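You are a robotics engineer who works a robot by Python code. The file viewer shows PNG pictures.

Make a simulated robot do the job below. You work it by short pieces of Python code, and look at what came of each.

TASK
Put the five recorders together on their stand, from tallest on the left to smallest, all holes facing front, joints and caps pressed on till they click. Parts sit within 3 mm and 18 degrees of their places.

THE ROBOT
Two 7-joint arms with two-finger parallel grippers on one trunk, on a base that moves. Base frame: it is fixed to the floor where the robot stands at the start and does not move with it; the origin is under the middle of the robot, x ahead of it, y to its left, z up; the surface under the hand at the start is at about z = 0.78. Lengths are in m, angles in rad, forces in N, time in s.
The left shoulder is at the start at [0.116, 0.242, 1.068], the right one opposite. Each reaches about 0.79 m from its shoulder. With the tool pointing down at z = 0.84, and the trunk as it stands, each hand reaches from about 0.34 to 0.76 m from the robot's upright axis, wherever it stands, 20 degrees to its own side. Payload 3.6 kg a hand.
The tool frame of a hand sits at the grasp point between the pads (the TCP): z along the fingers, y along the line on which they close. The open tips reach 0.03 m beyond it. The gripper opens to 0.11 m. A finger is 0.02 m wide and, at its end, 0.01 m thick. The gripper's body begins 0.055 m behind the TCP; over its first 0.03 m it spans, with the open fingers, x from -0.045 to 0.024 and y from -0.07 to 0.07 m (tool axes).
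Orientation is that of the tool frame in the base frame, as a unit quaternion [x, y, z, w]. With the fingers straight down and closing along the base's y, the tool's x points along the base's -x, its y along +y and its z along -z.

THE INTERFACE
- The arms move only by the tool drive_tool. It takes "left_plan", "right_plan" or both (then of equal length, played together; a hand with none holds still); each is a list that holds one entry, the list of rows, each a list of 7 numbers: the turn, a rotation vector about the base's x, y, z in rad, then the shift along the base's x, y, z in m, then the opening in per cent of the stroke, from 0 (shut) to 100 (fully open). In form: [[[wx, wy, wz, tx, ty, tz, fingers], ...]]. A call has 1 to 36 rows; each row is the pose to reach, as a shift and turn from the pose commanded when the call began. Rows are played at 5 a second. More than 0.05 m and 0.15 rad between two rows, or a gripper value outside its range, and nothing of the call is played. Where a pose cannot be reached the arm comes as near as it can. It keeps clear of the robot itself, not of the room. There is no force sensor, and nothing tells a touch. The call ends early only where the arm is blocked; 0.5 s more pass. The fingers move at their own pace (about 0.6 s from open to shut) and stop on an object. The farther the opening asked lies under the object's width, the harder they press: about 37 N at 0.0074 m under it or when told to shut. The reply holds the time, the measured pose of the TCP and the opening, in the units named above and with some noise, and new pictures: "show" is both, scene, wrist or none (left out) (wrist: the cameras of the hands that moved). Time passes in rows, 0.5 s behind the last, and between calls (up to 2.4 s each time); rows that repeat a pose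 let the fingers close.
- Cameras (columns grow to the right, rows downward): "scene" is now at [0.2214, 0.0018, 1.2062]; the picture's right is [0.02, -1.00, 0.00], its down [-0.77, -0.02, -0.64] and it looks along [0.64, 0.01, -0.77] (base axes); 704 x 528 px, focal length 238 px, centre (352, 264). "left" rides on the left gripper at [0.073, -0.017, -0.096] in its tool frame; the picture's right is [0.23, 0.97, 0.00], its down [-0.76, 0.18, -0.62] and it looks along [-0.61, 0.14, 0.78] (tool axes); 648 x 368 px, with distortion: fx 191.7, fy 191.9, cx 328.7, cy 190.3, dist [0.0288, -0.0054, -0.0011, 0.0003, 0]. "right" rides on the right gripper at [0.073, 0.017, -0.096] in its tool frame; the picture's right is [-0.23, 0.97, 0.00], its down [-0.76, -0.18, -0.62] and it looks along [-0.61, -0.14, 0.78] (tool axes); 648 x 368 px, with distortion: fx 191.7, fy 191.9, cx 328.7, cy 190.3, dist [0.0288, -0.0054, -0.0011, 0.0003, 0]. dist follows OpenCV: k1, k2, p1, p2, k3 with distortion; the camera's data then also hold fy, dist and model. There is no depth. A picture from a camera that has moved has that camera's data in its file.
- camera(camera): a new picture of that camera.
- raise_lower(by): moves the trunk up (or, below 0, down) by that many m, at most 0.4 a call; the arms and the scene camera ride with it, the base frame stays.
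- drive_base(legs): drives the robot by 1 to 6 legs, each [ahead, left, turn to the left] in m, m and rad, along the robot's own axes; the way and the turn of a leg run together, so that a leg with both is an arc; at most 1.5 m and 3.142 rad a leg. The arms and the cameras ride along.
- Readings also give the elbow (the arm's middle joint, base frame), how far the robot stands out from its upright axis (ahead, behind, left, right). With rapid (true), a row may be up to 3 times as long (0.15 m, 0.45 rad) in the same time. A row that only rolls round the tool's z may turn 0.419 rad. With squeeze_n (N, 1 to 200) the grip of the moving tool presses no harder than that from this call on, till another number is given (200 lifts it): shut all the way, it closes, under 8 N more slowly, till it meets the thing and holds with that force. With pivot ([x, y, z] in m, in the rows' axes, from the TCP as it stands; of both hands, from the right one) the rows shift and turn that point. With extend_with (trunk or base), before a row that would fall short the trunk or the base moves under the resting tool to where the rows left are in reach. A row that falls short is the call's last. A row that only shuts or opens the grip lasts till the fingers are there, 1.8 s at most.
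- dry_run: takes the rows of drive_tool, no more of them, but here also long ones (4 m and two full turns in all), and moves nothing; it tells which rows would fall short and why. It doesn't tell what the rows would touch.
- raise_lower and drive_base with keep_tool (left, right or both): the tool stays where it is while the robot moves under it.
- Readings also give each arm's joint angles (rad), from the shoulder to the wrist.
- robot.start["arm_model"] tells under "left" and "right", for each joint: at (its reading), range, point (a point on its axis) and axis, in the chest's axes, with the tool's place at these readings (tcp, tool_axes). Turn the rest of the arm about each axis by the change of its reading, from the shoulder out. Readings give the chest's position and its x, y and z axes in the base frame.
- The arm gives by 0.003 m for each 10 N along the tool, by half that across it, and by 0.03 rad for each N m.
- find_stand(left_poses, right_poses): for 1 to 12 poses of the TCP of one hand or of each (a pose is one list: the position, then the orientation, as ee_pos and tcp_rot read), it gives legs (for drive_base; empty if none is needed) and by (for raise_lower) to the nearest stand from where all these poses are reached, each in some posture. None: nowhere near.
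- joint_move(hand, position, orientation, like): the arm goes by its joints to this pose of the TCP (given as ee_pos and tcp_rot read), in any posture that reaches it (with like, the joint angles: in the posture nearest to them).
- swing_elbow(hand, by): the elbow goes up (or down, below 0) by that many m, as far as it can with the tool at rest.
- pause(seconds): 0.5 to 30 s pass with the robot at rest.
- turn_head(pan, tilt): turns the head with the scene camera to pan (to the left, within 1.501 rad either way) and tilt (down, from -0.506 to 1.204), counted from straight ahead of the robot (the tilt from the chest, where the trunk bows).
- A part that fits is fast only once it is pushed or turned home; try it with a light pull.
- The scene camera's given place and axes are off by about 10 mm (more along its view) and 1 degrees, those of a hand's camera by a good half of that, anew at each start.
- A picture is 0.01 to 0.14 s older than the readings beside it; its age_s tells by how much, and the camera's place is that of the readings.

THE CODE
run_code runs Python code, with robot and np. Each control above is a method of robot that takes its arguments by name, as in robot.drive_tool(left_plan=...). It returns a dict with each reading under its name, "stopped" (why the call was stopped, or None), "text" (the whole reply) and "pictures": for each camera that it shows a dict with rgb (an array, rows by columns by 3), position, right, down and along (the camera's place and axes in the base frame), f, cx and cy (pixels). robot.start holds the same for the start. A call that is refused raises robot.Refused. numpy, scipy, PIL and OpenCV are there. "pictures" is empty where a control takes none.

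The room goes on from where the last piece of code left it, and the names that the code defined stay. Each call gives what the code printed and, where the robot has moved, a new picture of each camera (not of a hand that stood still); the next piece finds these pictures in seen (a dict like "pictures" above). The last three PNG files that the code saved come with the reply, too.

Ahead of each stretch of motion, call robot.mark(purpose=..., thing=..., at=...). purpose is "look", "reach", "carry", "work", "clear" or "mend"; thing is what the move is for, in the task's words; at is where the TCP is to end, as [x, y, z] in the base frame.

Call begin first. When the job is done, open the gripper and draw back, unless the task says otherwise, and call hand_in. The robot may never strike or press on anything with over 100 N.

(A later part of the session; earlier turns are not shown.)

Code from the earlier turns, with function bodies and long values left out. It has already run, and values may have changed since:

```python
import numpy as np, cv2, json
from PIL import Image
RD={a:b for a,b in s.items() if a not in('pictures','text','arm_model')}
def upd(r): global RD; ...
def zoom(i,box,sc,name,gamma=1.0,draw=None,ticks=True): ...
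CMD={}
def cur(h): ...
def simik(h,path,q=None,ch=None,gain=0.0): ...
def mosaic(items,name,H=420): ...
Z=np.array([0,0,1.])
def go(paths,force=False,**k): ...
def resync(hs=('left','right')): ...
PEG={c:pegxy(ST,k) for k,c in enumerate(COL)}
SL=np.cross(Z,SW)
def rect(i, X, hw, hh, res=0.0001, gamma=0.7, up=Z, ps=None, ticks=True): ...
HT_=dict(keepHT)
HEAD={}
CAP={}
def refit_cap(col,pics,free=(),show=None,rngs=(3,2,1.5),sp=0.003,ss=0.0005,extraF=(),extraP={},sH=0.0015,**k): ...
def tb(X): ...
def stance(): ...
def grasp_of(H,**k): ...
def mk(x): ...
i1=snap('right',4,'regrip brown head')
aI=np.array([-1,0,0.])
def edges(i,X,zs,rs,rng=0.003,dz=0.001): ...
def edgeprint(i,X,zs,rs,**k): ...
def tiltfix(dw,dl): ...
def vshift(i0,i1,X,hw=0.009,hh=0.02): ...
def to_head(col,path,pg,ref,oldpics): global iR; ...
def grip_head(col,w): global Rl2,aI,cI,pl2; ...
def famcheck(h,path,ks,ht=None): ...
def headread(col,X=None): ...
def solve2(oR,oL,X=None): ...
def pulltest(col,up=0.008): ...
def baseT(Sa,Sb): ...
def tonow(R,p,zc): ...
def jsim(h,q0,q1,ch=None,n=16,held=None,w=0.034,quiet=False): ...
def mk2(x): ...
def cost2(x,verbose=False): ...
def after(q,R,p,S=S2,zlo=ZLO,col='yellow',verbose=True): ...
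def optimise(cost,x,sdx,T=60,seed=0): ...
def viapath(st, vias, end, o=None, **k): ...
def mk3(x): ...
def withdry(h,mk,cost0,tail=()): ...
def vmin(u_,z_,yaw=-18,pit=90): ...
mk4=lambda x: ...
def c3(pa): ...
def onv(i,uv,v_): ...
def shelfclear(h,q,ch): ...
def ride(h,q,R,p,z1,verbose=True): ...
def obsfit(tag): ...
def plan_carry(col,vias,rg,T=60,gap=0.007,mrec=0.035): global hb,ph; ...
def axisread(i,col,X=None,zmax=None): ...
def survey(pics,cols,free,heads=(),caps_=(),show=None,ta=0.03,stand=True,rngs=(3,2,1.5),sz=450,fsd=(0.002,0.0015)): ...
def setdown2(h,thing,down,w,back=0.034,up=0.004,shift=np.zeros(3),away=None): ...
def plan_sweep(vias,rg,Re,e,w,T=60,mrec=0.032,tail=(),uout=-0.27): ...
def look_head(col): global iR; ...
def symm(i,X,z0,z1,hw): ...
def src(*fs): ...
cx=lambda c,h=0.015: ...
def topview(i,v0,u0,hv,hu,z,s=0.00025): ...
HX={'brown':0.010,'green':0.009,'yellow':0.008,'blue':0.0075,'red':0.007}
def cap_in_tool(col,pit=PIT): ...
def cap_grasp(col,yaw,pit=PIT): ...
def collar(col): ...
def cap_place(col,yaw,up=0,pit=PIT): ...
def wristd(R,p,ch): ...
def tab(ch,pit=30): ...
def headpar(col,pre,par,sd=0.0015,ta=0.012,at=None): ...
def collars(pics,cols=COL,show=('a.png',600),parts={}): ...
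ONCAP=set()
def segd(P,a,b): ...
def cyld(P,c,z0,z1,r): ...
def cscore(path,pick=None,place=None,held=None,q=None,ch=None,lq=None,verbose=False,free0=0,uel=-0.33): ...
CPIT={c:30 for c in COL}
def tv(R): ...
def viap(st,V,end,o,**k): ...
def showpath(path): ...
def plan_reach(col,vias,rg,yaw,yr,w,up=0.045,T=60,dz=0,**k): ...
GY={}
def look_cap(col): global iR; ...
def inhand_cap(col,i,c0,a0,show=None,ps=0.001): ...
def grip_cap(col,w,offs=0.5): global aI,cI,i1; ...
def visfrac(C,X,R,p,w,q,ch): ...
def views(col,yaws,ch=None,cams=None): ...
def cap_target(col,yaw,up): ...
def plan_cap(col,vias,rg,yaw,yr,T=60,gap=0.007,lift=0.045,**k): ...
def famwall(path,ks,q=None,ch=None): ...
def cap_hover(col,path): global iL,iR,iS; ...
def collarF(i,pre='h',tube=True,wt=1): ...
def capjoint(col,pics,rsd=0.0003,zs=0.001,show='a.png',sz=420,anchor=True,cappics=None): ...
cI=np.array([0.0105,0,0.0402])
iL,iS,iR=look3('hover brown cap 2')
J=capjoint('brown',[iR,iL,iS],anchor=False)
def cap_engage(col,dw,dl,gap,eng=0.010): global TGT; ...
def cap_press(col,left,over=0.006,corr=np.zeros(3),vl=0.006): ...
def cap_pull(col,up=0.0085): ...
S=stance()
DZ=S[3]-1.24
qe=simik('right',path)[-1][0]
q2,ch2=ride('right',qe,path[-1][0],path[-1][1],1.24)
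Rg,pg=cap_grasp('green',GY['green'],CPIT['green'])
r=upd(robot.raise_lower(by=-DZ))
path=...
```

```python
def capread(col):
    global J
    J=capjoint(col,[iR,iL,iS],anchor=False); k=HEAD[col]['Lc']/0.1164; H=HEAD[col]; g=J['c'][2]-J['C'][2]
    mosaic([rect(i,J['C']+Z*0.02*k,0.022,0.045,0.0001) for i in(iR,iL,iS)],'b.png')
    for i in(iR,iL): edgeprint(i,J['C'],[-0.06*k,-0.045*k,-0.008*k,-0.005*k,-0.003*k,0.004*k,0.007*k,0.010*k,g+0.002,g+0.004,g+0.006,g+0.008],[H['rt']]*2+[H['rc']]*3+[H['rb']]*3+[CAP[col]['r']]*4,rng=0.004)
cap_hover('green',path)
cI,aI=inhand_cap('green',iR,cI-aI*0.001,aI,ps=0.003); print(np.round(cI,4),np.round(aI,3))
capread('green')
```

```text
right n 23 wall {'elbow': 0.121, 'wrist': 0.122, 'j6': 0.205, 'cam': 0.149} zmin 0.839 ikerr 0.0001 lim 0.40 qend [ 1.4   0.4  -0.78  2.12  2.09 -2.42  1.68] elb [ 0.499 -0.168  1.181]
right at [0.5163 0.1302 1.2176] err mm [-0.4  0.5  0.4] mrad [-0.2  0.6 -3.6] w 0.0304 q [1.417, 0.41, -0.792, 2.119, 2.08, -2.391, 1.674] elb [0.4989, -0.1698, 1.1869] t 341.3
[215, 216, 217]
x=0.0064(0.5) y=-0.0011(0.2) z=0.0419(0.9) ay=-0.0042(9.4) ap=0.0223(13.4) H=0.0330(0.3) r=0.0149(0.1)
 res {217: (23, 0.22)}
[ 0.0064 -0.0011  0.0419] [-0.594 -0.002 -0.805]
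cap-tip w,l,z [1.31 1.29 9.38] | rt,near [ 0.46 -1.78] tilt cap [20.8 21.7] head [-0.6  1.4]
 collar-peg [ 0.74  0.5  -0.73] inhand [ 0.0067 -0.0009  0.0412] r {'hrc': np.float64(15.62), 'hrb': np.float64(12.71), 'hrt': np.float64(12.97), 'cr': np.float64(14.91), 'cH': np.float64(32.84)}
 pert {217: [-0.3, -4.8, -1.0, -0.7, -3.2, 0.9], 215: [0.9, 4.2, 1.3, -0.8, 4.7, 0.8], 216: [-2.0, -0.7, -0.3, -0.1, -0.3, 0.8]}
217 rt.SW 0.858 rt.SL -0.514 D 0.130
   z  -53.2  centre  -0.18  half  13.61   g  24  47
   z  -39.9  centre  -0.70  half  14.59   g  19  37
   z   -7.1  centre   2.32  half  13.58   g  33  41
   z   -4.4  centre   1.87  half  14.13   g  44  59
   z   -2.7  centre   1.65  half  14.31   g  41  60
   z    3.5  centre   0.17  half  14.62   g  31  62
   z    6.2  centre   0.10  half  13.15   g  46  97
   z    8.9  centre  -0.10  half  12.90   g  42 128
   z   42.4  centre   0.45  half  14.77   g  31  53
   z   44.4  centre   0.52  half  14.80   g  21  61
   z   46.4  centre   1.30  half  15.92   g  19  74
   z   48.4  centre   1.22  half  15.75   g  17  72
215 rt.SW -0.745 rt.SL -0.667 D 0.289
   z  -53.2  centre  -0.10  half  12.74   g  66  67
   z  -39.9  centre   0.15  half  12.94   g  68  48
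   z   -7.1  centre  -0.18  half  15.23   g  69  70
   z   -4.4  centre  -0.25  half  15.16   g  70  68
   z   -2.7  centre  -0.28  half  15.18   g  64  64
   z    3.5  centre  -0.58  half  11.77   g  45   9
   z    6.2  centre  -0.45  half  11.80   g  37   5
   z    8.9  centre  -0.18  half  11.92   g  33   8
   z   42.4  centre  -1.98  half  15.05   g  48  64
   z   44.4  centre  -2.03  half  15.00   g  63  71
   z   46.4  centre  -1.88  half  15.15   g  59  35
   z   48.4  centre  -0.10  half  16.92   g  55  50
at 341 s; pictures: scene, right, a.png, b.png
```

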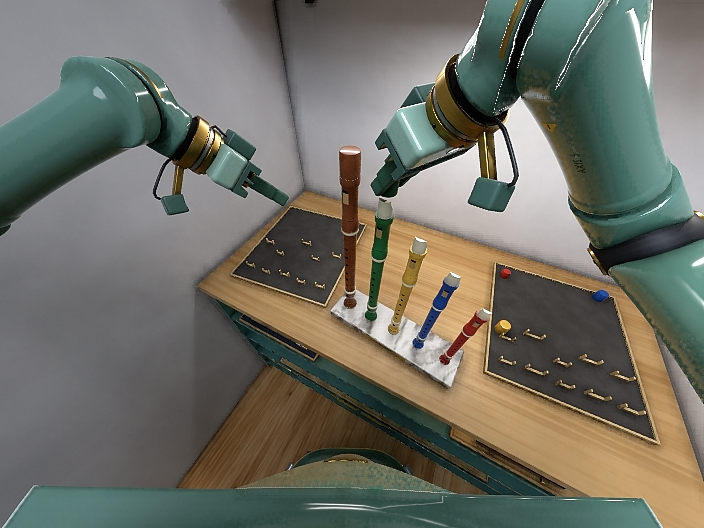

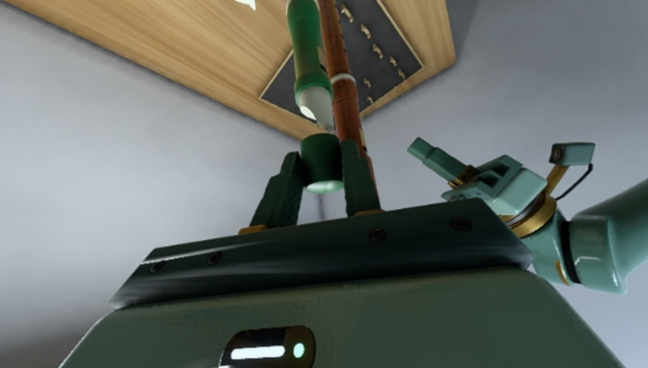

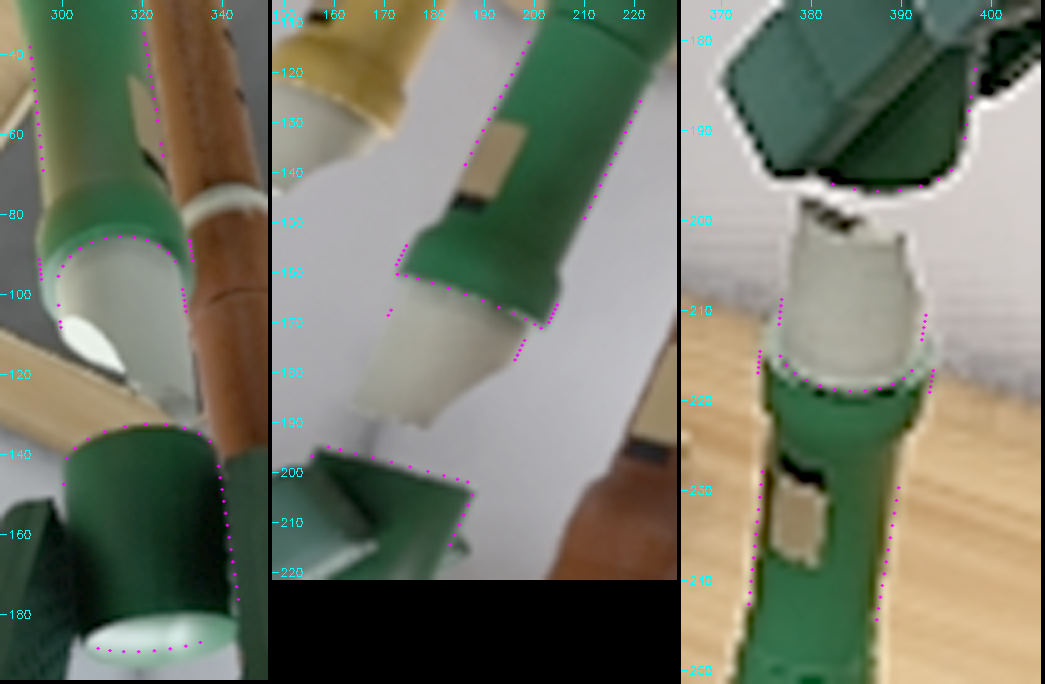

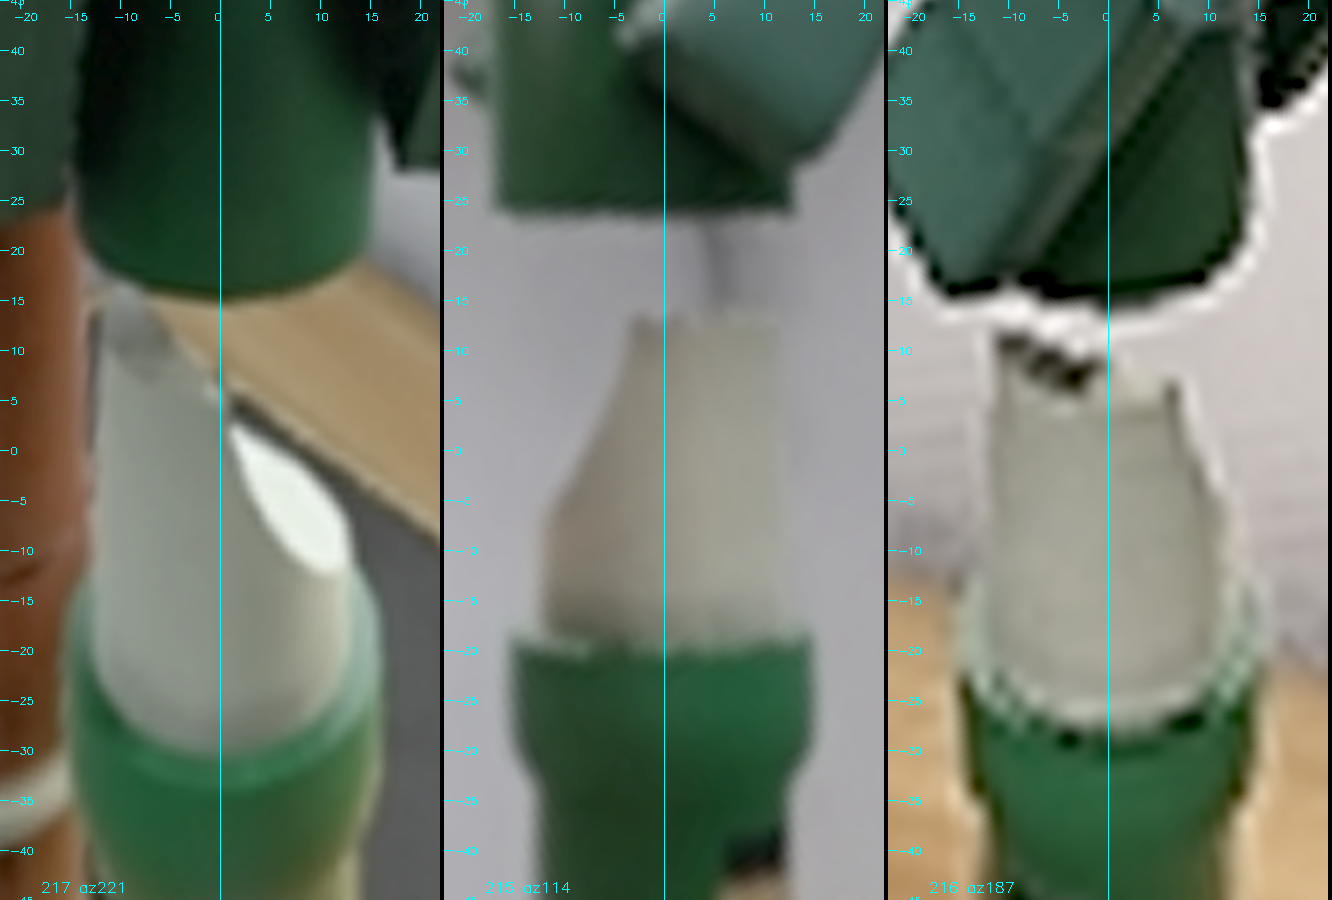

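```python
cap_engage('green',0.0012,0.00125,0.0102,eng=0.009)
```

```text
right n 8 wall {'elbow': 0.328, 'wrist': 0.541, 'j6': 0.463, 'cam': 0.549} zmin 1.1 ikerr 0.0000 lim 0.36 qend [ 1.35  0.41 -0.79  2.15  2.03 -2.39  1.65] elb [ 0.496 -0.172  1.165]
right at [0.5153 0.1278 1.1981] err mm [ 0.  -1.1  0.1] mrad [-1.   1.  -5.5] w 0.0304 q [1.346, 0.405, -0.778, 2.15, 2.037, -2.407, 1.67] elb [0.495, -0.1714, 1.1657] t 343.1
at 343 s; pictures: scene, right, b.png
```

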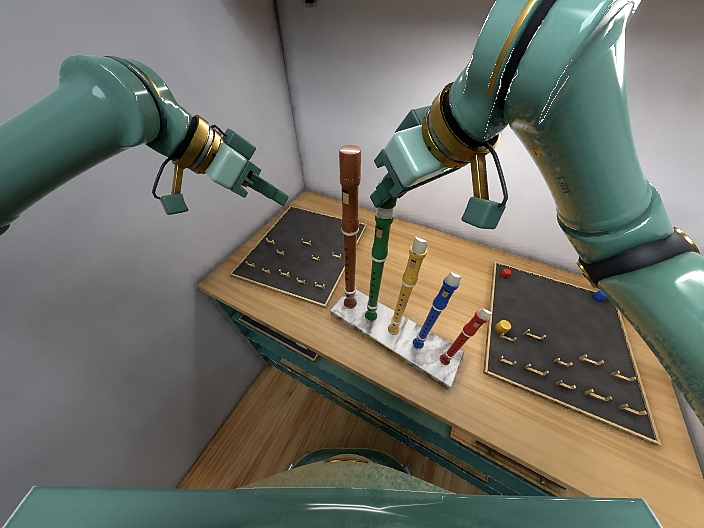

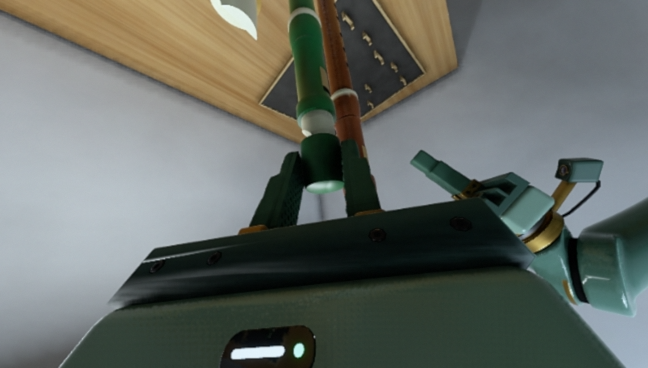

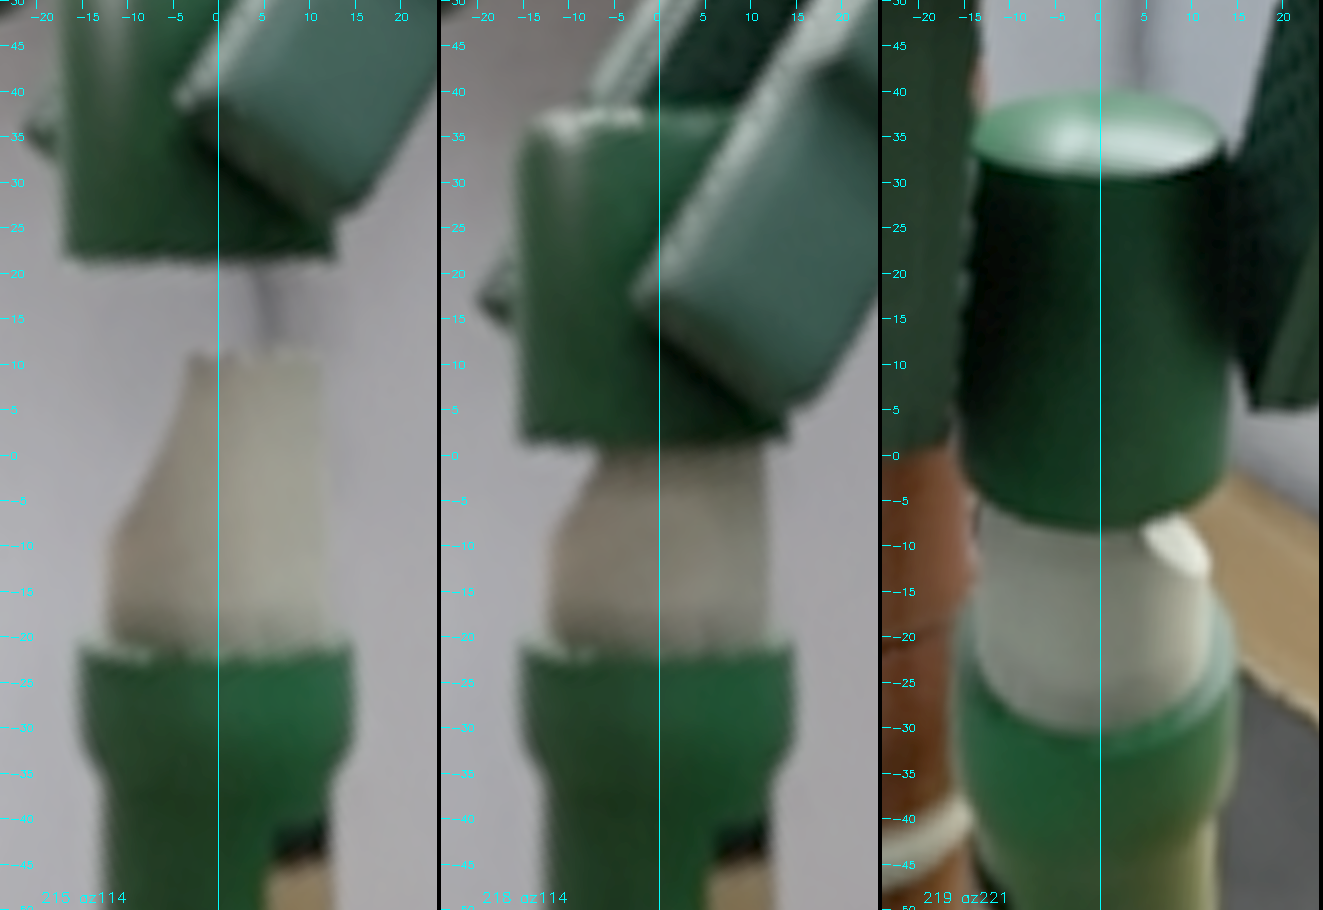

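```python
j,k=cap_press('green',0.0218,over=0.0048); Image.open('b.png').save('a.png')
cap_pull('green',0.0085)
```

```text
right n 7 wall {'elbow': 0.328, 'wrist': 0.541, 'j6': 0.463, 'cam': 0.549} zmin 1.071 ikerr 0.0001 lim 0.33 qend [ 1.25  0.4  -0.77  2.19  1.96 -2.4   1.63] elb [ 0.488 -0.171  1.136]
right at [0.5144 0.1288 1.178 ] err mm [-0.9 -0.1  6.6] mrad [ 2.  -5.3 -4.2] w 0.0304 q [1.258, 0.398, -0.766, 2.178, 1.962, -2.41, 1.639] elb [0.4898, -0.1705, 1.139] t 344.8
right at [0.5144 0.1297 1.1806] err mm [-0.9  0.8  0.7] mrad [-1.9  0.5 -2.8] w 0.0304 q [1.283, 0.401, -0.775, 2.169, 1.981, -2.407, 1.646] elb [0.4889, -0.17, 1.1454] t 346.3
ring rise (np.float64(3.6), 1.0) collar rise (np.float64(3.7), 1.0) top rise (np.float64(3.9), 0.99)
at 346 s; pictures: scene, right, a.png, b.png
```

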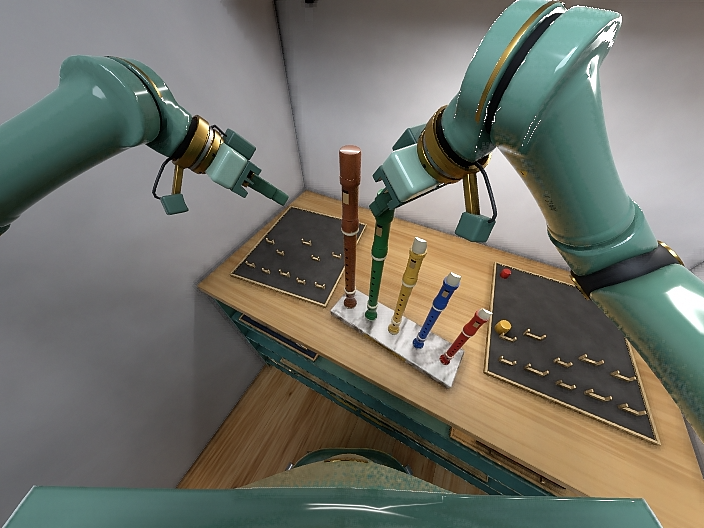

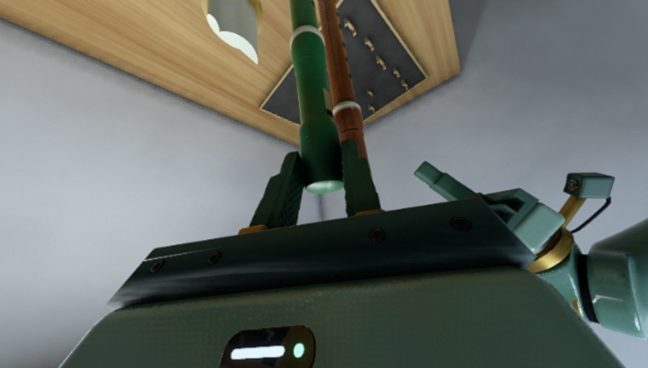

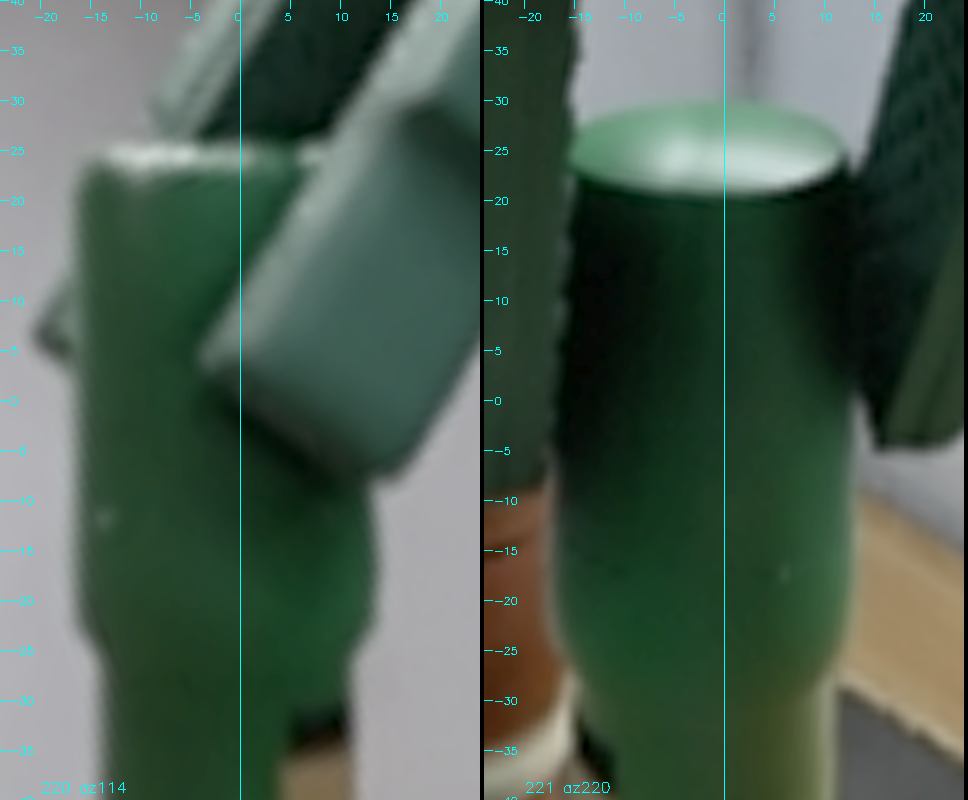

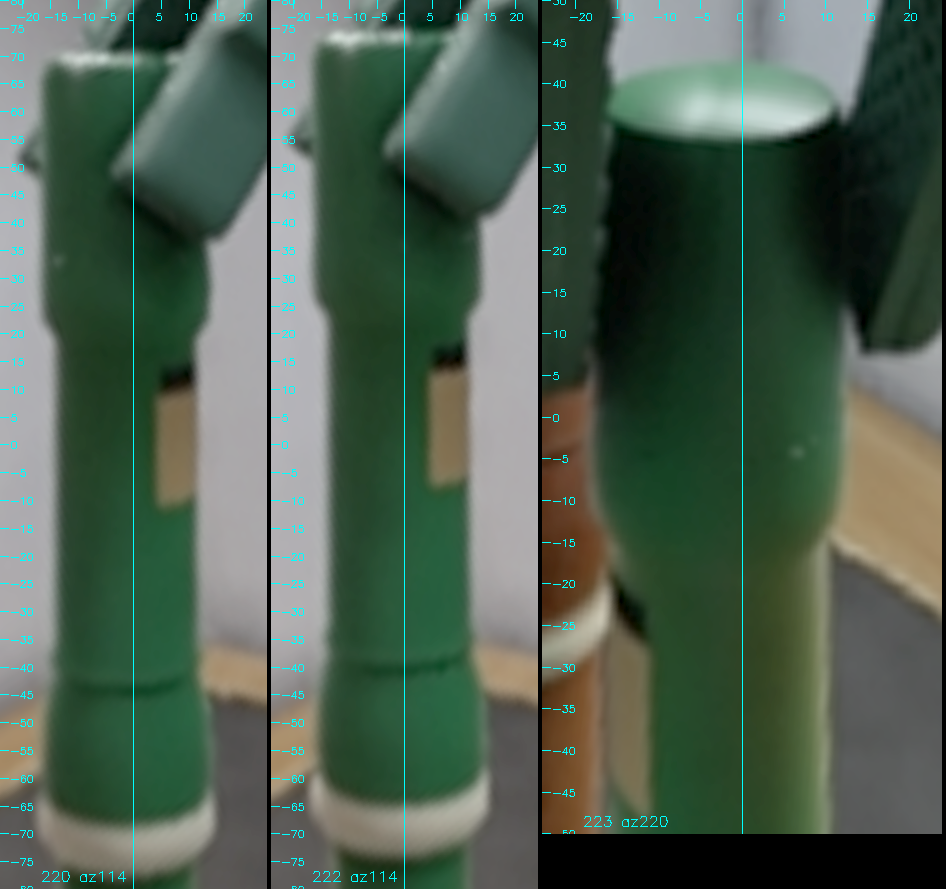

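```python
setdown2('right','green cap',0.0042,0.043,0.04,0.008,-SL*0.0005)
ONCAP.add('green'); HT_['green']=collar('green')[2]+CAP['green']['H']-PEG['green'][2]
refit_cap('yellow',[181,182],rngs=(4,3,2,1.5),sp=0.003,ss=0.0006,sH=0.0015,show=('a.png',400,[181,182])); print(tb(cx('yellow')))
CPIT['yellow']=30
path=plan_reach('yellow',[[0.53,0.13,1.22,55,35],[0.62,-0.04,1.06,30,30]],[[0.03,0.04,0.015,10,4],[0.03,0.04,0.04,8,5]],22,4,0.041,up=0.045,T=50,free0=2)
famwall(path,range(2,len(path),2))
```

```text
right n 7 wall {'elbow': 0.312, 'wrist': 0.52, 'j6': 0.441, 'cam': 0.528} zmin 1.075 ikerr 0.0001 lim 0.31 qend [ 1.42  0.47 -0.78  2.21  2.15 -2.4   1.73] elb [ 0.498 -0.189  1.187]
right at [0.4991 0.1087 1.2169] err mm [-1.8 -1.7  0.5] mrad [-0.4 -2.4 -4.1] w 0.0433 q [1.424, 0.476, -0.782, 2.21, 2.147, -2.395, 1.731] elb [0.4969, -0.1912, 1.1883] t 348.4
x=0.5917(0.5) y=-0.1965(0.3) z=0.7877(0.4) H=0.0304(0.4) r=0.0140(0.1)
 res {181: (43, 0.23), 182: (11, 0.68)}
[ 0.617 -0.087  0.803]
opt 218 18.6 [0.515, 0.246, 1.208, 55.537, 36.824, 0.627, 0.09, 1.016, 9.616, 32.703, 14.533]
cost 18.6 n 16 {'rec arm': 0.078, 'caps': 0.055, 'wall arm': 0.1, 'shelf': 0.189, 'table': 0.028, 'left': 0.171, 'rec hand': 0.012, 'wall hand': 0.292, 'lim': 0.022} dq 0.14 q [-0.09  0.71 -0.07  1.93  0.83 -1.33  0.84] elb [ 0.288 -0.299  1.   ] prof [17, 12, 32, 28, 41, 45, 45, 41, 43, 57, 61, 62, 65, 70, 72, 66]
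every row is in reach
[0.481 0.193 1.215] (np.float64(60.8), np.float64(35.5)) 39
[0.503 0.177 1.209] (np.float64(57.2), np.float64(36.2)) 39
[0.526 0.153 1.189] (np.float64(52.1), np.float64(36.4)) 39
[0.543 0.128 1.162] (np.float64(47.3), np.float64(35.8)) 39
[0.559 0.104 1.135] (np.float64(42.4), np.float64(35.2)) 38
[0.575 0.079 1.108] (np.float64(37.6), np.float64(34.6)) 38
[0.591 0.055 1.08 ] (np.float64(32.8), np.float64(34.0)) 38
[0.607 0.03  1.053] (np.float64(27.9), np.float64(33.4)) 38
[0.621 0.006 1.025] (np.float64(23.5), np.float64(32.8)) 37
[ 0.623 -0.017  0.992] (np.float64(21.3), np.float64(32.2)) 37
[ 0.618 -0.037  0.958] (np.float64(20.4), np.float64(31.6)) 37
[ 0.613 -0.057  0.924] (np.float64(19.5), np.float64(31.0)) 37
[ 0.609 -0.076  0.893] (np.float64(18.7), np.float64(30.4)) 37
[ 0.607 -0.087  0.875] (np.float64(18.2), np.float64(30.1)) 37
[ 0.606 -0.091  0.868] (np.float64(18.0), np.float64(30.0)) 37
2 sim elb [ 0.514 -0.147  1.152] 1.22:r121,w214 1.19:r121,w235 1.15:r121,w260 1.13:r106,w285
4 sim elb [ 0.486 -0.195  1.106] 1.18:r99,w168 1.14:r99,w187 1.11:r99,w213 1.08:r99,w242
6 sim elb [ 0.447 -0.231  1.068] 1.15:r86,w131 1.11:r86,w148 1.07:r86,w176 1.03:r86,w214 1.00:r74,w253
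8 sim elb [ 0.408 -0.257  1.041] 1.13:r81,w103 1.09:r81,w120 1.04:r81,w150 1.00:r81,w197 0.97:r65,w257
10 sim elb [ 0.356 -0.287  1.023] 1.11:r70,w76 1.07:r70,w90 1.02:r68,w121 0.98:r64,w169 0.95:r59,w231
12 sim elb [ 0.312 -0.306  1.016] 1.11:r78,w59 1.06:r73,w72 1.02:r65,w101 0.97:r56,w149 0.94:r46,w209
14 sim elb [ 0.298 -0.311  1.014] 1.10:r89,w55 1.06:r82,w67 1.01:r72,w97 0.97:r61,w143 0.94:r51,w203
at 348 s; pictures: scene, right, a.png
```

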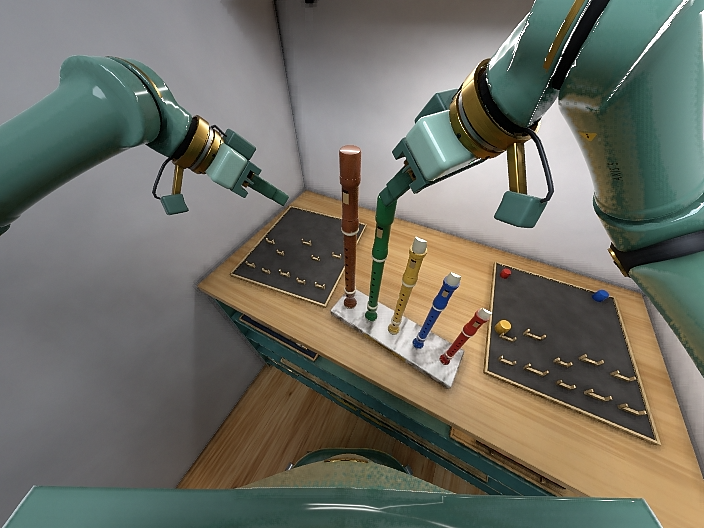

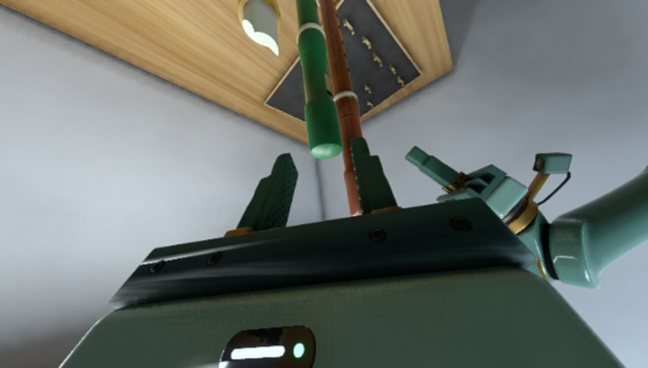

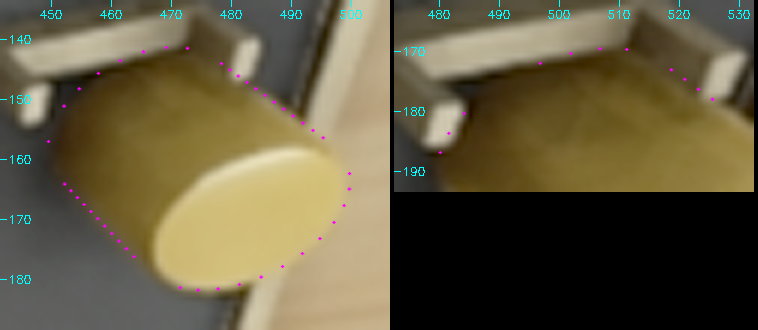

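```python
path=plan_reach('yellow',[[0.515,0.155,1.22,55,36],[0.63,0.0,1.03,23,32]],[[0.008,0.008,0.003,5,2],[0.015,0.02,0.02,5,3]],20,2,0.041,up=0.045,T=12,free0=2)
assert cscore(path,pick='yellow',free0=2)<25
Rg,pg=cap_grasp('yellow',GY['yellow'],CPIT['yellow'])
robot.mark(purpose='reach',thing='yellow cap',at=[float(a) for a in pg])
go({'right':path}); look_cap('yellow')
```

```text
opt 57 19.6 [0.516, 0.162, 1.218, 64.242, 37.172, 0.645, 0.023, 1.039, 20.006, 26.677, 17.886]
cost 19.6 n 17 {'rec arm': 0.078, 'caps': 0.055, 'wall arm': 0.097, 'shelf': 0.177, 'table': 0.028, 'left': 0.171, 'rec hand': 0.02, 'wall hand': 0.279, 'lim': 0.028} dq 0.16 q [-0.09  0.73 -0.08  1.93  0.83 -1.32  0.85] elb [ 0.291 -0.302  1.004] prof [20, 20, 34, 36, 46, 55, 60, 57, 49, 47, 56, 63, 59, 64, 70, 73, 67]
every row is in reach
[0.48  0.193 1.217] (np.float64(61.7), np.float64(35.5)) 39
[0.5   0.176 1.216] (np.float64(60.6), np.float64(36.3)) 39
[0.526 0.152 1.203] (np.float64(56.8), np.float64(36.5)) 39
[0.545 0.131 1.178] (np.float64(51.1), np.float64(35.4)) 39
[0.564 0.11  1.152] (np.float64(45.2), np.float64(34.2)) 38
[0.583 0.089 1.125] (np.float64(39.3), np.float64(32.9)) 38
[0.602 0.068 1.099] (np.float64(33.4), np.float64(31.7)) 38
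[0.621 0.047 1.073] (np.float64(27.5), np.float64(30.5)) 38
[0.637 0.025 1.045] (np.float64(22.1), np.float64(29.4)) 37
[0.639 0.003 1.014] (np.float64(19.7), np.float64(29.2)) 37
[ 0.632 -0.017  0.982] (np.float64(19.3), np.float64(29.3)) 37
[ 0.624 -0.038  0.95 ] (np.float64(19.0), np.float64(29.5)) 37
[ 0.617 -0.058  0.918] (np.float64(18.6), np.float64(29.7)) 37
[ 0.611 -0.076  0.891] (np.float64(18.3), np.float64(29.9)) 37
[ 0.607 -0.087  0.874] (np.float64(18.1), np.float64(30.0)) 37
[ 0.606 -0.091  0.868] (np.float64(18.0), np.float64(30.0)) 37
right n 16 wall {'elbow': 0.094, 'wrist': 0.298, 'j6': 0.323, 'cam': 0.31} zmin 0.885 ikerr 0.0002 lim 0.28 qend [-0.09  0.8  -0.03  2.04  0.94 -1.46  0.94] elb [ 0.24  -0.364  1.018]
right at [ 0.5795 -0.1992  0.8679] err mm [ 0.1 -1.  -0.2] mrad [-3.1  2.2  3.9] w 0.0413 q [-0.08, 0.819, -0.052, 2.033, 0.946, -1.445, 0.951] elb [0.2425, -0.3667, 1.0262] t 351.9
off right [ 0.1 -1.  -0.2] [-3.1  2.2  3.9]
x=0.5912(0.6) y=-0.1972(0.1) z=0.7877(0.4) H=0.0291(0.4) r=0.0141(0.1)
 res {224: (45, 0.12)}
moved by [-0.5 -0.6 -1.3  0.1]
at 352 s; pictures: scene, right, a.png, b.png
```

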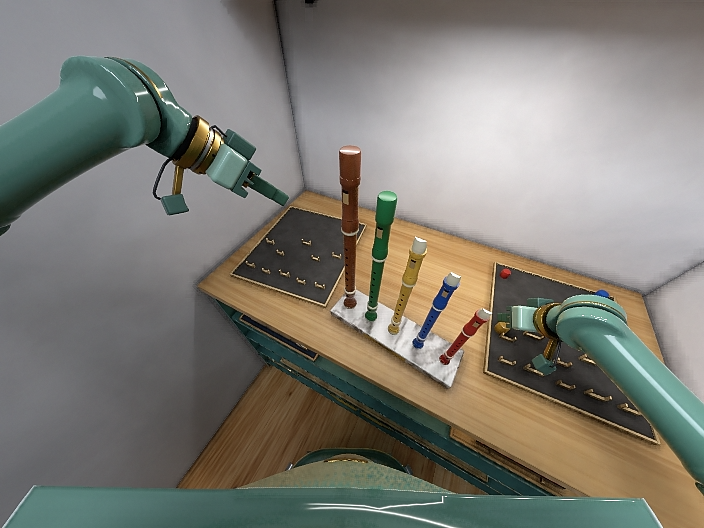

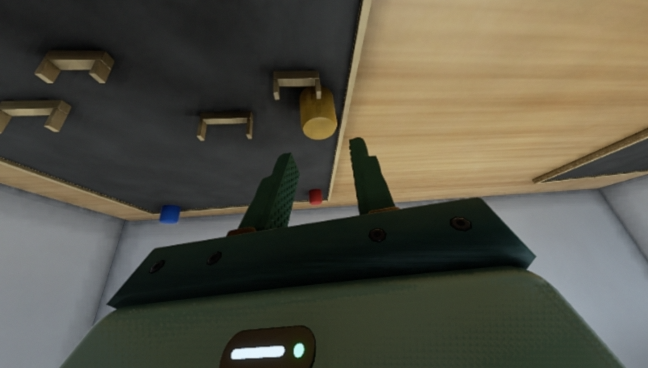

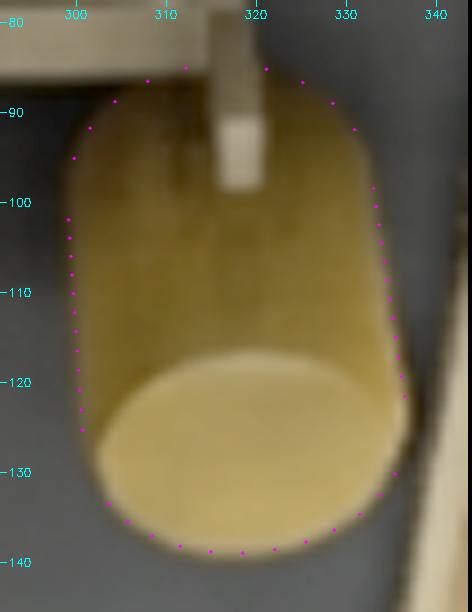

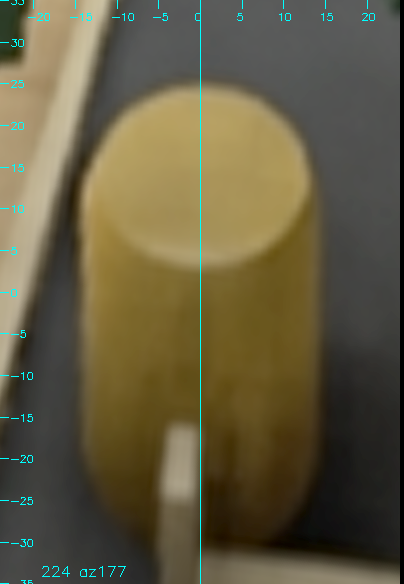

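```python
HX['yellow']=0.0108
mosaic([zoom(224,(262,60,350,145),8,None,0.6),topview(224,0.61,-0.09,0.05,0.05,0.812,0.0002),topview(181,0.61,-0.09,0.05,0.05,0.812,0.0002)],'a.png')
Rg,pg=cap_grasp('yellow',GY['yellow'],30)
for sg in(1,-1):
    for zz in(0.03,0.015,0.005): print(sg,zz,[tb(pg+Rg@np.array([0.01,sg*y,zz])).tolist() for y in(0.014,0.0205,0.031)])
```

```text
1 0.03 [[0.607, -0.076, 0.795], [0.605, -0.07, 0.795], [0.602, -0.06, 0.795]]
1 0.015 [[0.6, -0.078, 0.808], [0.598, -0.072, 0.808], [0.595, -0.062, 0.808]]
1 0.005 [[0.595, -0.08, 0.817], [0.593, -0.074, 0.817], [0.59, -0.064, 0.817]]
-1 0.03 [[0.616, -0.103, 0.795], [0.618, -0.109, 0.795], [0.621, -0.119, 0.795]]
-1 0.015 [[0.608, -0.105, 0.808], [0.61, -0.111, 0.808], [0.614, -0.121, 0.808]]
-1 0.005 [[0.604, -0.107, 0.817], [0.606, -0.113, 0.817], [0.609, -0.123, 0.817]]
at 352 s; pictures: a.png
```

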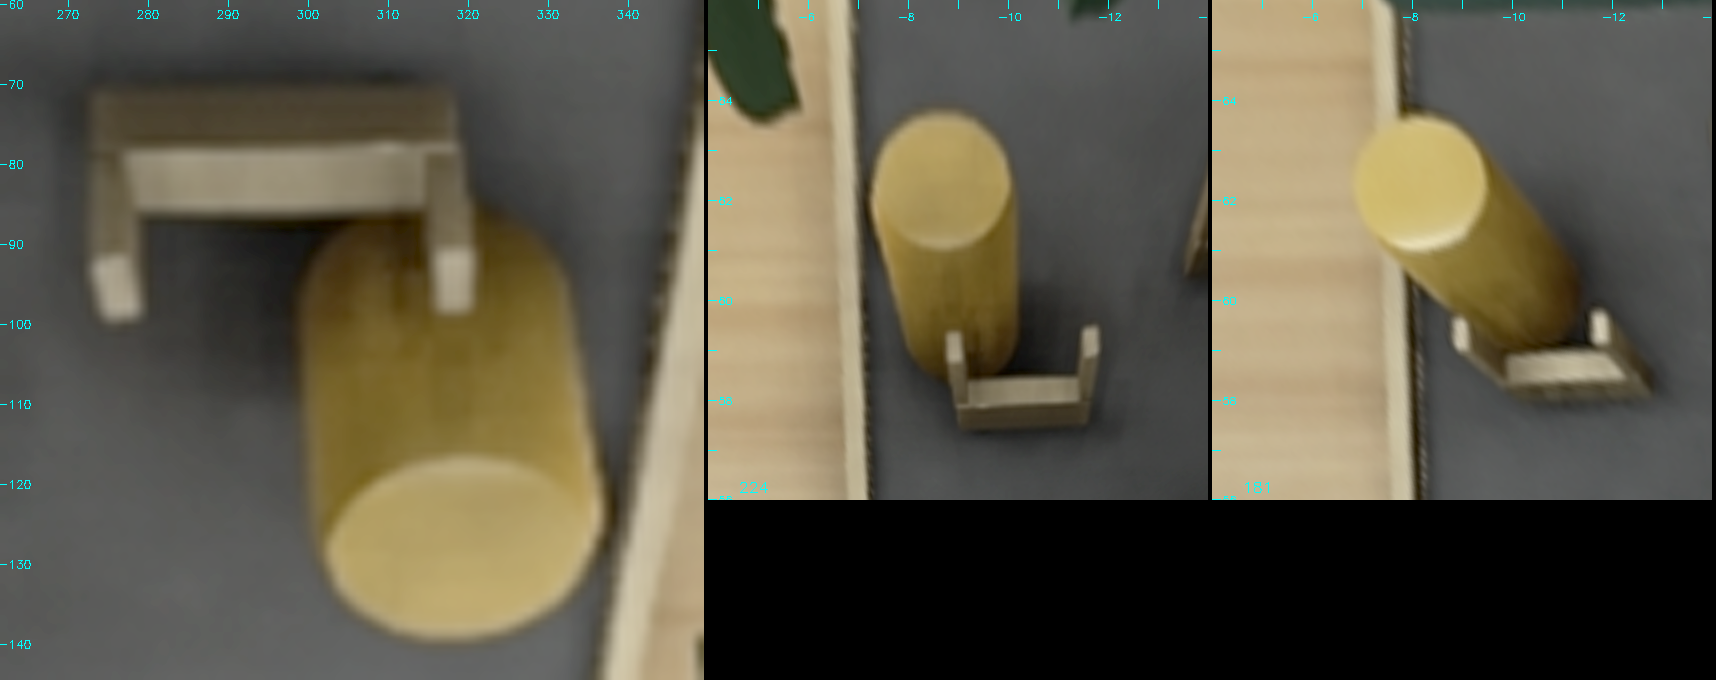

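```python
grip_cap('yellow',0.041,offs=0.5)
views('yellow',range(30,91,15))
path=plan_cap('yellow',[[0.63,-0.01,1.02,25,28],[0.56,0.09,1.175,52,31]],[[0.03,0.03,0.03,8,5],[0.03,0.03,0.012,10,4]],58,6,T=50,gap=0.009)
famwall(path,range(2,len(path),2))
```

```text
right n 7 wall {'elbow': 0.091, 'wrist': 0.298, 'j6': 0.322, 'cam': 0.31} zmin 0.843 ikerr 0.0002 lim 0.48 qend [-0.09  0.76 -0.1   1.93  0.83 -1.32  0.88] elb [ 0.234 -0.355  1.009]
right at [ 0.578  -0.1994  0.8259] err mm [-0.9 -1.1 -0.2] mrad [-1.9  2.   2.3] w 0.0282 q [-0.087, 0.761, -0.101, 1.929, 0.836, -1.314, 0.874] elb [0.2355, -0.3569, 1.0101] t 353.9
width 0.0282
expected [0.0074 0.0005 0.0398] [-0.498 -0.002 -0.867] nominal [0.0084 0.     0.0394]
x=0.0067(0.5) y=-0.0002(0.3) z=0.0388(0.7) ay=0.0044(9.3) ap=-0.0023(14.2) H=0.0292(0.3) r=0.0141(0.1)
 res {225: (21, 0.25)}
[ 0.0067 -0.0002  0.0388] [-0.496  0.004 -0.868]
30   | oxxxxo  | ooooox [ 1.89  0.65 -1.4   2.31  2.08 -2.08  2.26] [ 0.52  -0.145  1.301]
45   | ooxoxx  | ooooox [ 1.65  0.7  -1.14  2.32  2.07 -2.14  1.95] [ 0.525 -0.158  1.244]
60   | ooxxxx  | ooooox [ 1.54  0.75 -1.03  2.31  2.06 -2.03  1.56] [ 0.521 -0.177  1.222]
75   | ooxoox  | ooooox [ 1.46  0.78 -0.94  2.26  2.1  -1.94  1.17] [ 0.516 -0.189  1.206]
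90   | ooxxox  | ooooox [ 1.42  0.79 -0.89  2.18  2.2  -1.9   0.82] [ 0.514 -0.193  1.197]
opt 226 20.9 [0.631, 0.017, 0.999, 34.005, 30.595, 0.561, 0.09, 1.209, 68.8, 33.829, 65.322]
cost 20.9 n 18 {'rec arm': 0.077, 'caps': 0.177, 'wall arm': 0.096, 'shelf': 0.156, 'table': 0.04, 'left': 0.214, 'rec hand': 0.009, 'wall hand': 0.288, 'lim': 0.017} dq 0.15 q [ 1.19  0.66 -0.79  2.34  2.02 -2.25  1.52] elb [ 0.507 -0.162  1.138] prof [71, 72, 64, 61, 59, 61, 56, 53, 64, 78, 77, 55, 25, 8, 38, 38, 38, 38]
every row is in reach
[ 0.605 -0.091  0.836] (np.float64(18.0), np.float64(30.0)) 0
[ 0.606 -0.088  0.864] (np.float64(18.4), np.float64(30.0)) 0
[ 0.61  -0.069  0.898] (np.float64(21.1), np.float64(30.1)) 0
[ 0.617 -0.043  0.928] (np.float64(24.7), np.float64(30.3)) 0
[ 0.623 -0.018  0.958] (np.float64(28.2), np.float64(30.4)) 0
[0.628 0.007 0.989] (np.float64(31.9), np.float64(30.6)) 0
[0.622 0.026 1.023] (np.float64(36.8), np.float64(31.0)) 0
[0.609 0.04  1.058] (np.float64(42.2), np.float64(31.6)) 0
[0.596 0.054 1.094] (np.float64(47.6), np.float64(32.2)) 0
[0.583 0.068 1.129] (np.float64(53.0), np.float64(32.8)) 0
[0.57  0.081 1.164] (np.float64(58.5), np.float64(33.4)) 0
[0.546 0.102 1.187] (np.float64(62.2), np.float64(33.0)) 0
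[0.514 0.125 1.19 ] (np.float64(63.1), np.float64(31.5)) 0
[0.489 0.143 1.189] (np.float64(63.7), np.float64(30.4)) 0
[0.477 0.152 1.183] (np.float64(64.0), np.float64(29.7)) 0
[0.477 0.152 1.176] (np.float64(64.0), np.float64(29.7)) 0
2 sim elb [ 0.324 -0.311  1.026] 1.11:r76,w60 1.07:r72,w70 1.03:r65,w96 0.98:r57,w140 0.95:r48,w198
4 sim elb [ 0.374 -0.285  1.034] 1.12:r71,w85 1.08:r69,w97 1.03:r67,w123 0.99:r64,w167 0.96:r60,w225
6 sim elb [ 0.419 -0.257  1.053] 1.14:r87,w109 1.10:r87,w123 1.05:r87,w150 1.01:r87,w192 0.98:r70,w246
8 sim elb [ 0.453 -0.246  1.088] 1.16:r112,w119 1.13:r112,w135 1.09:r112,w162 1.05:r112,w197 1.03:r100,w233
10 sim elb [ 0.486 -0.225  1.133] 1.20:r149,w139 1.17:r149,w157 1.13:r149,w183 1.10:r149,w212 1.08:r128,w238
12 sim elb [ 0.511 -0.187  1.171] 1.24:r139,w179 1.20:r139,w198 1.17:r139,w221 1.14:r139,w246 1.13:r120,w267
14 sim elb [ 0.52  -0.156  1.184] 1.26:r125,w212 1.22:r125,w229 1.18:r125,w251 1.15:r125,w274 1.14:r105,w293
at 354 s; pictures: scene, right, a.png
```

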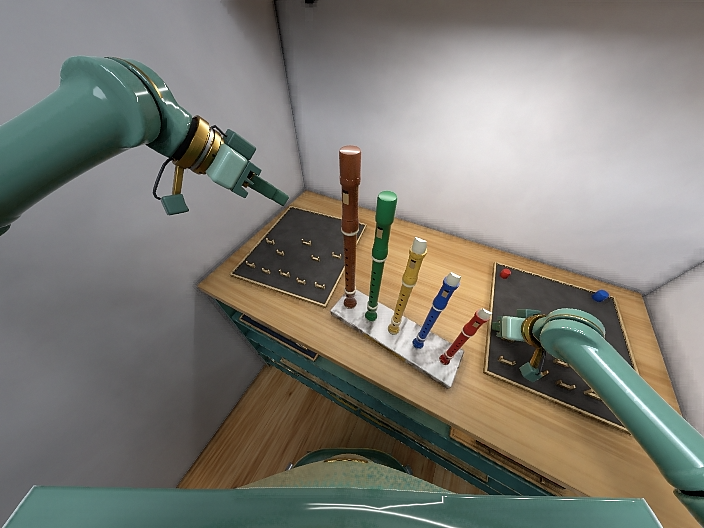

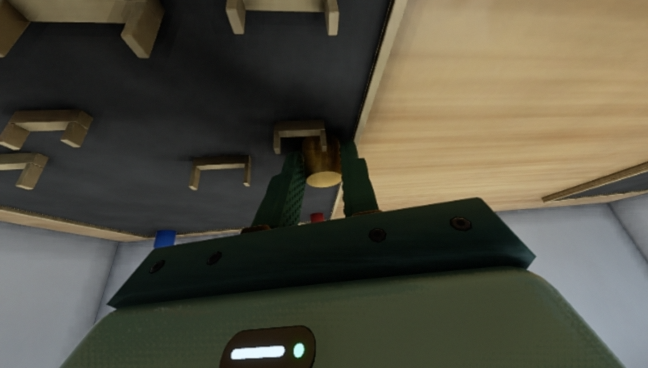

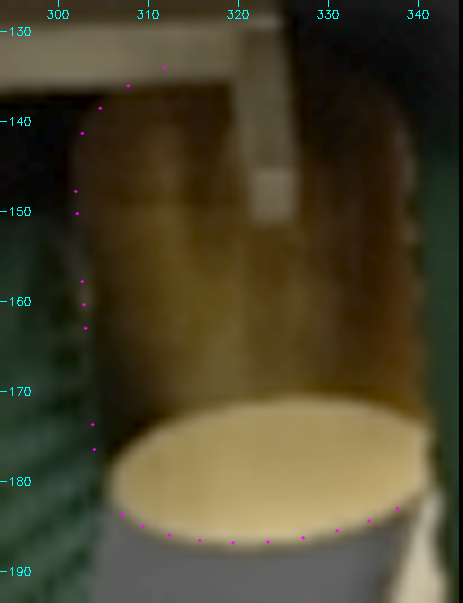

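```python
cap_hover('yellow',path)
mosaic([zoom(i1,(290,115,355,205),5,None,0.5),zoom(iR,(290,115,355,205),5,None,0.7)],'c.png')
capread('yellow')
```

```text
right n 16 wall {'elbow': 0.093, 'wrist': 0.298, 'j6': 0.324, 'cam': 0.31} zmin 0.853 ikerr 0.0002 lim 0.22 qend [ 1.35  0.66 -0.8   2.3   2.16 -2.26  1.57] elb [ 0.482 -0.248  1.177]
right at [0.4957 0.0639 1.178 ] err mm [-0.8  0.1  1.7] mrad [-0.2  2.2 -2. ] w 0.0282 q [1.374, 0.67, -0.824, 2.293, 2.157, -2.239, 1.569] elb [0.4815, -0.2503, 1.1817] t 357.6
[228, 229, 230]
cap-tip w,l,z [-0.72  0.14 10.94] | rt,near [-0.69  0.23] tilt cap [-0.8 -6.5] head [36.2  6.6]
 collar-peg [-0.68 -0.87 -0.39] inhand [0.0071 0.0001 0.0383] r {'hrc': np.float64(13.35), 'hrb': np.float64(10.67), 'hrt': np.float64(12.01), 'cr': np.float64(14.08), 'cH': np.float64(29.18)}
 pert {230: [-1.7, -4.3, -0.1, 0.7, 0.1, -0.6], 228: [-1.2, -2.0, -0.2, -0.5, 1.5, 1.3], 229: [-0.5, -1.3, -1.0, 0.2, -0.9, 0.9]}
230 rt.SW 0.873 rt.SL -0.487 D 0.121
   z  -46.6  centre  -1.08  half  12.49   g  46  24
   z  -35.0  centre  -1.20  half  12.27   g  57  23
   z   -6.2  centre  -1.93  half  11.57   g  31  30
   z   -3.9  centre  -3.58  half  13.87   g  22  32
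   z   -2.3  centre  -3.40  half  13.75   g  36  30
   z    3.1  centre   0.37  half  13.12   g  61  49
   z    5.4  centre  -0.38  half  11.82   g  66  45
   z    7.8  centre  -0.28  half  11.67   g  45 111
   z   40.9  centre  -0.20  half  13.99   g  22  33
   z   42.9  centre   1.82  half  14.51   g  18  46
   z   44.9  centre   1.52  half  14.51   g  11  76
   z   46.9  centre   1.27  half  14.46   g  13  74
228 rt.SW -0.828 rt.SL -0.561 D 0.340
   z  -46.6  centre   0.35  half  10.82   g  25  27
   z  -35.0  centre   0.27  half  11.24   g  34  47
   z   -6.2  centre   0.15  half  13.30   g  34  39
   z   -3.9  centre   0.10  half  13.30   g  27  38
   z   -2.3  centre   1.92  half  11.42   g  25  38
   z    3.1  centre   0.22  half  10.12   g  28  16
   z    5.4  centre   0.17  half  10.02   g  26  12
   z    7.8  centre   0.82  half   9.77   g  25  14
   z   40.9  centre   0.52  half  13.26   g  37  80
   z   42.9  centre   0.57  half  13.21   g  35  74
   z   44.9  centre   0.50  half  13.14   g  35  26
   z   46.9  centre   2.70  half  15.39   g  33   6
at 358 s; pictures: scene, right, c.png, a.png, b.png
```

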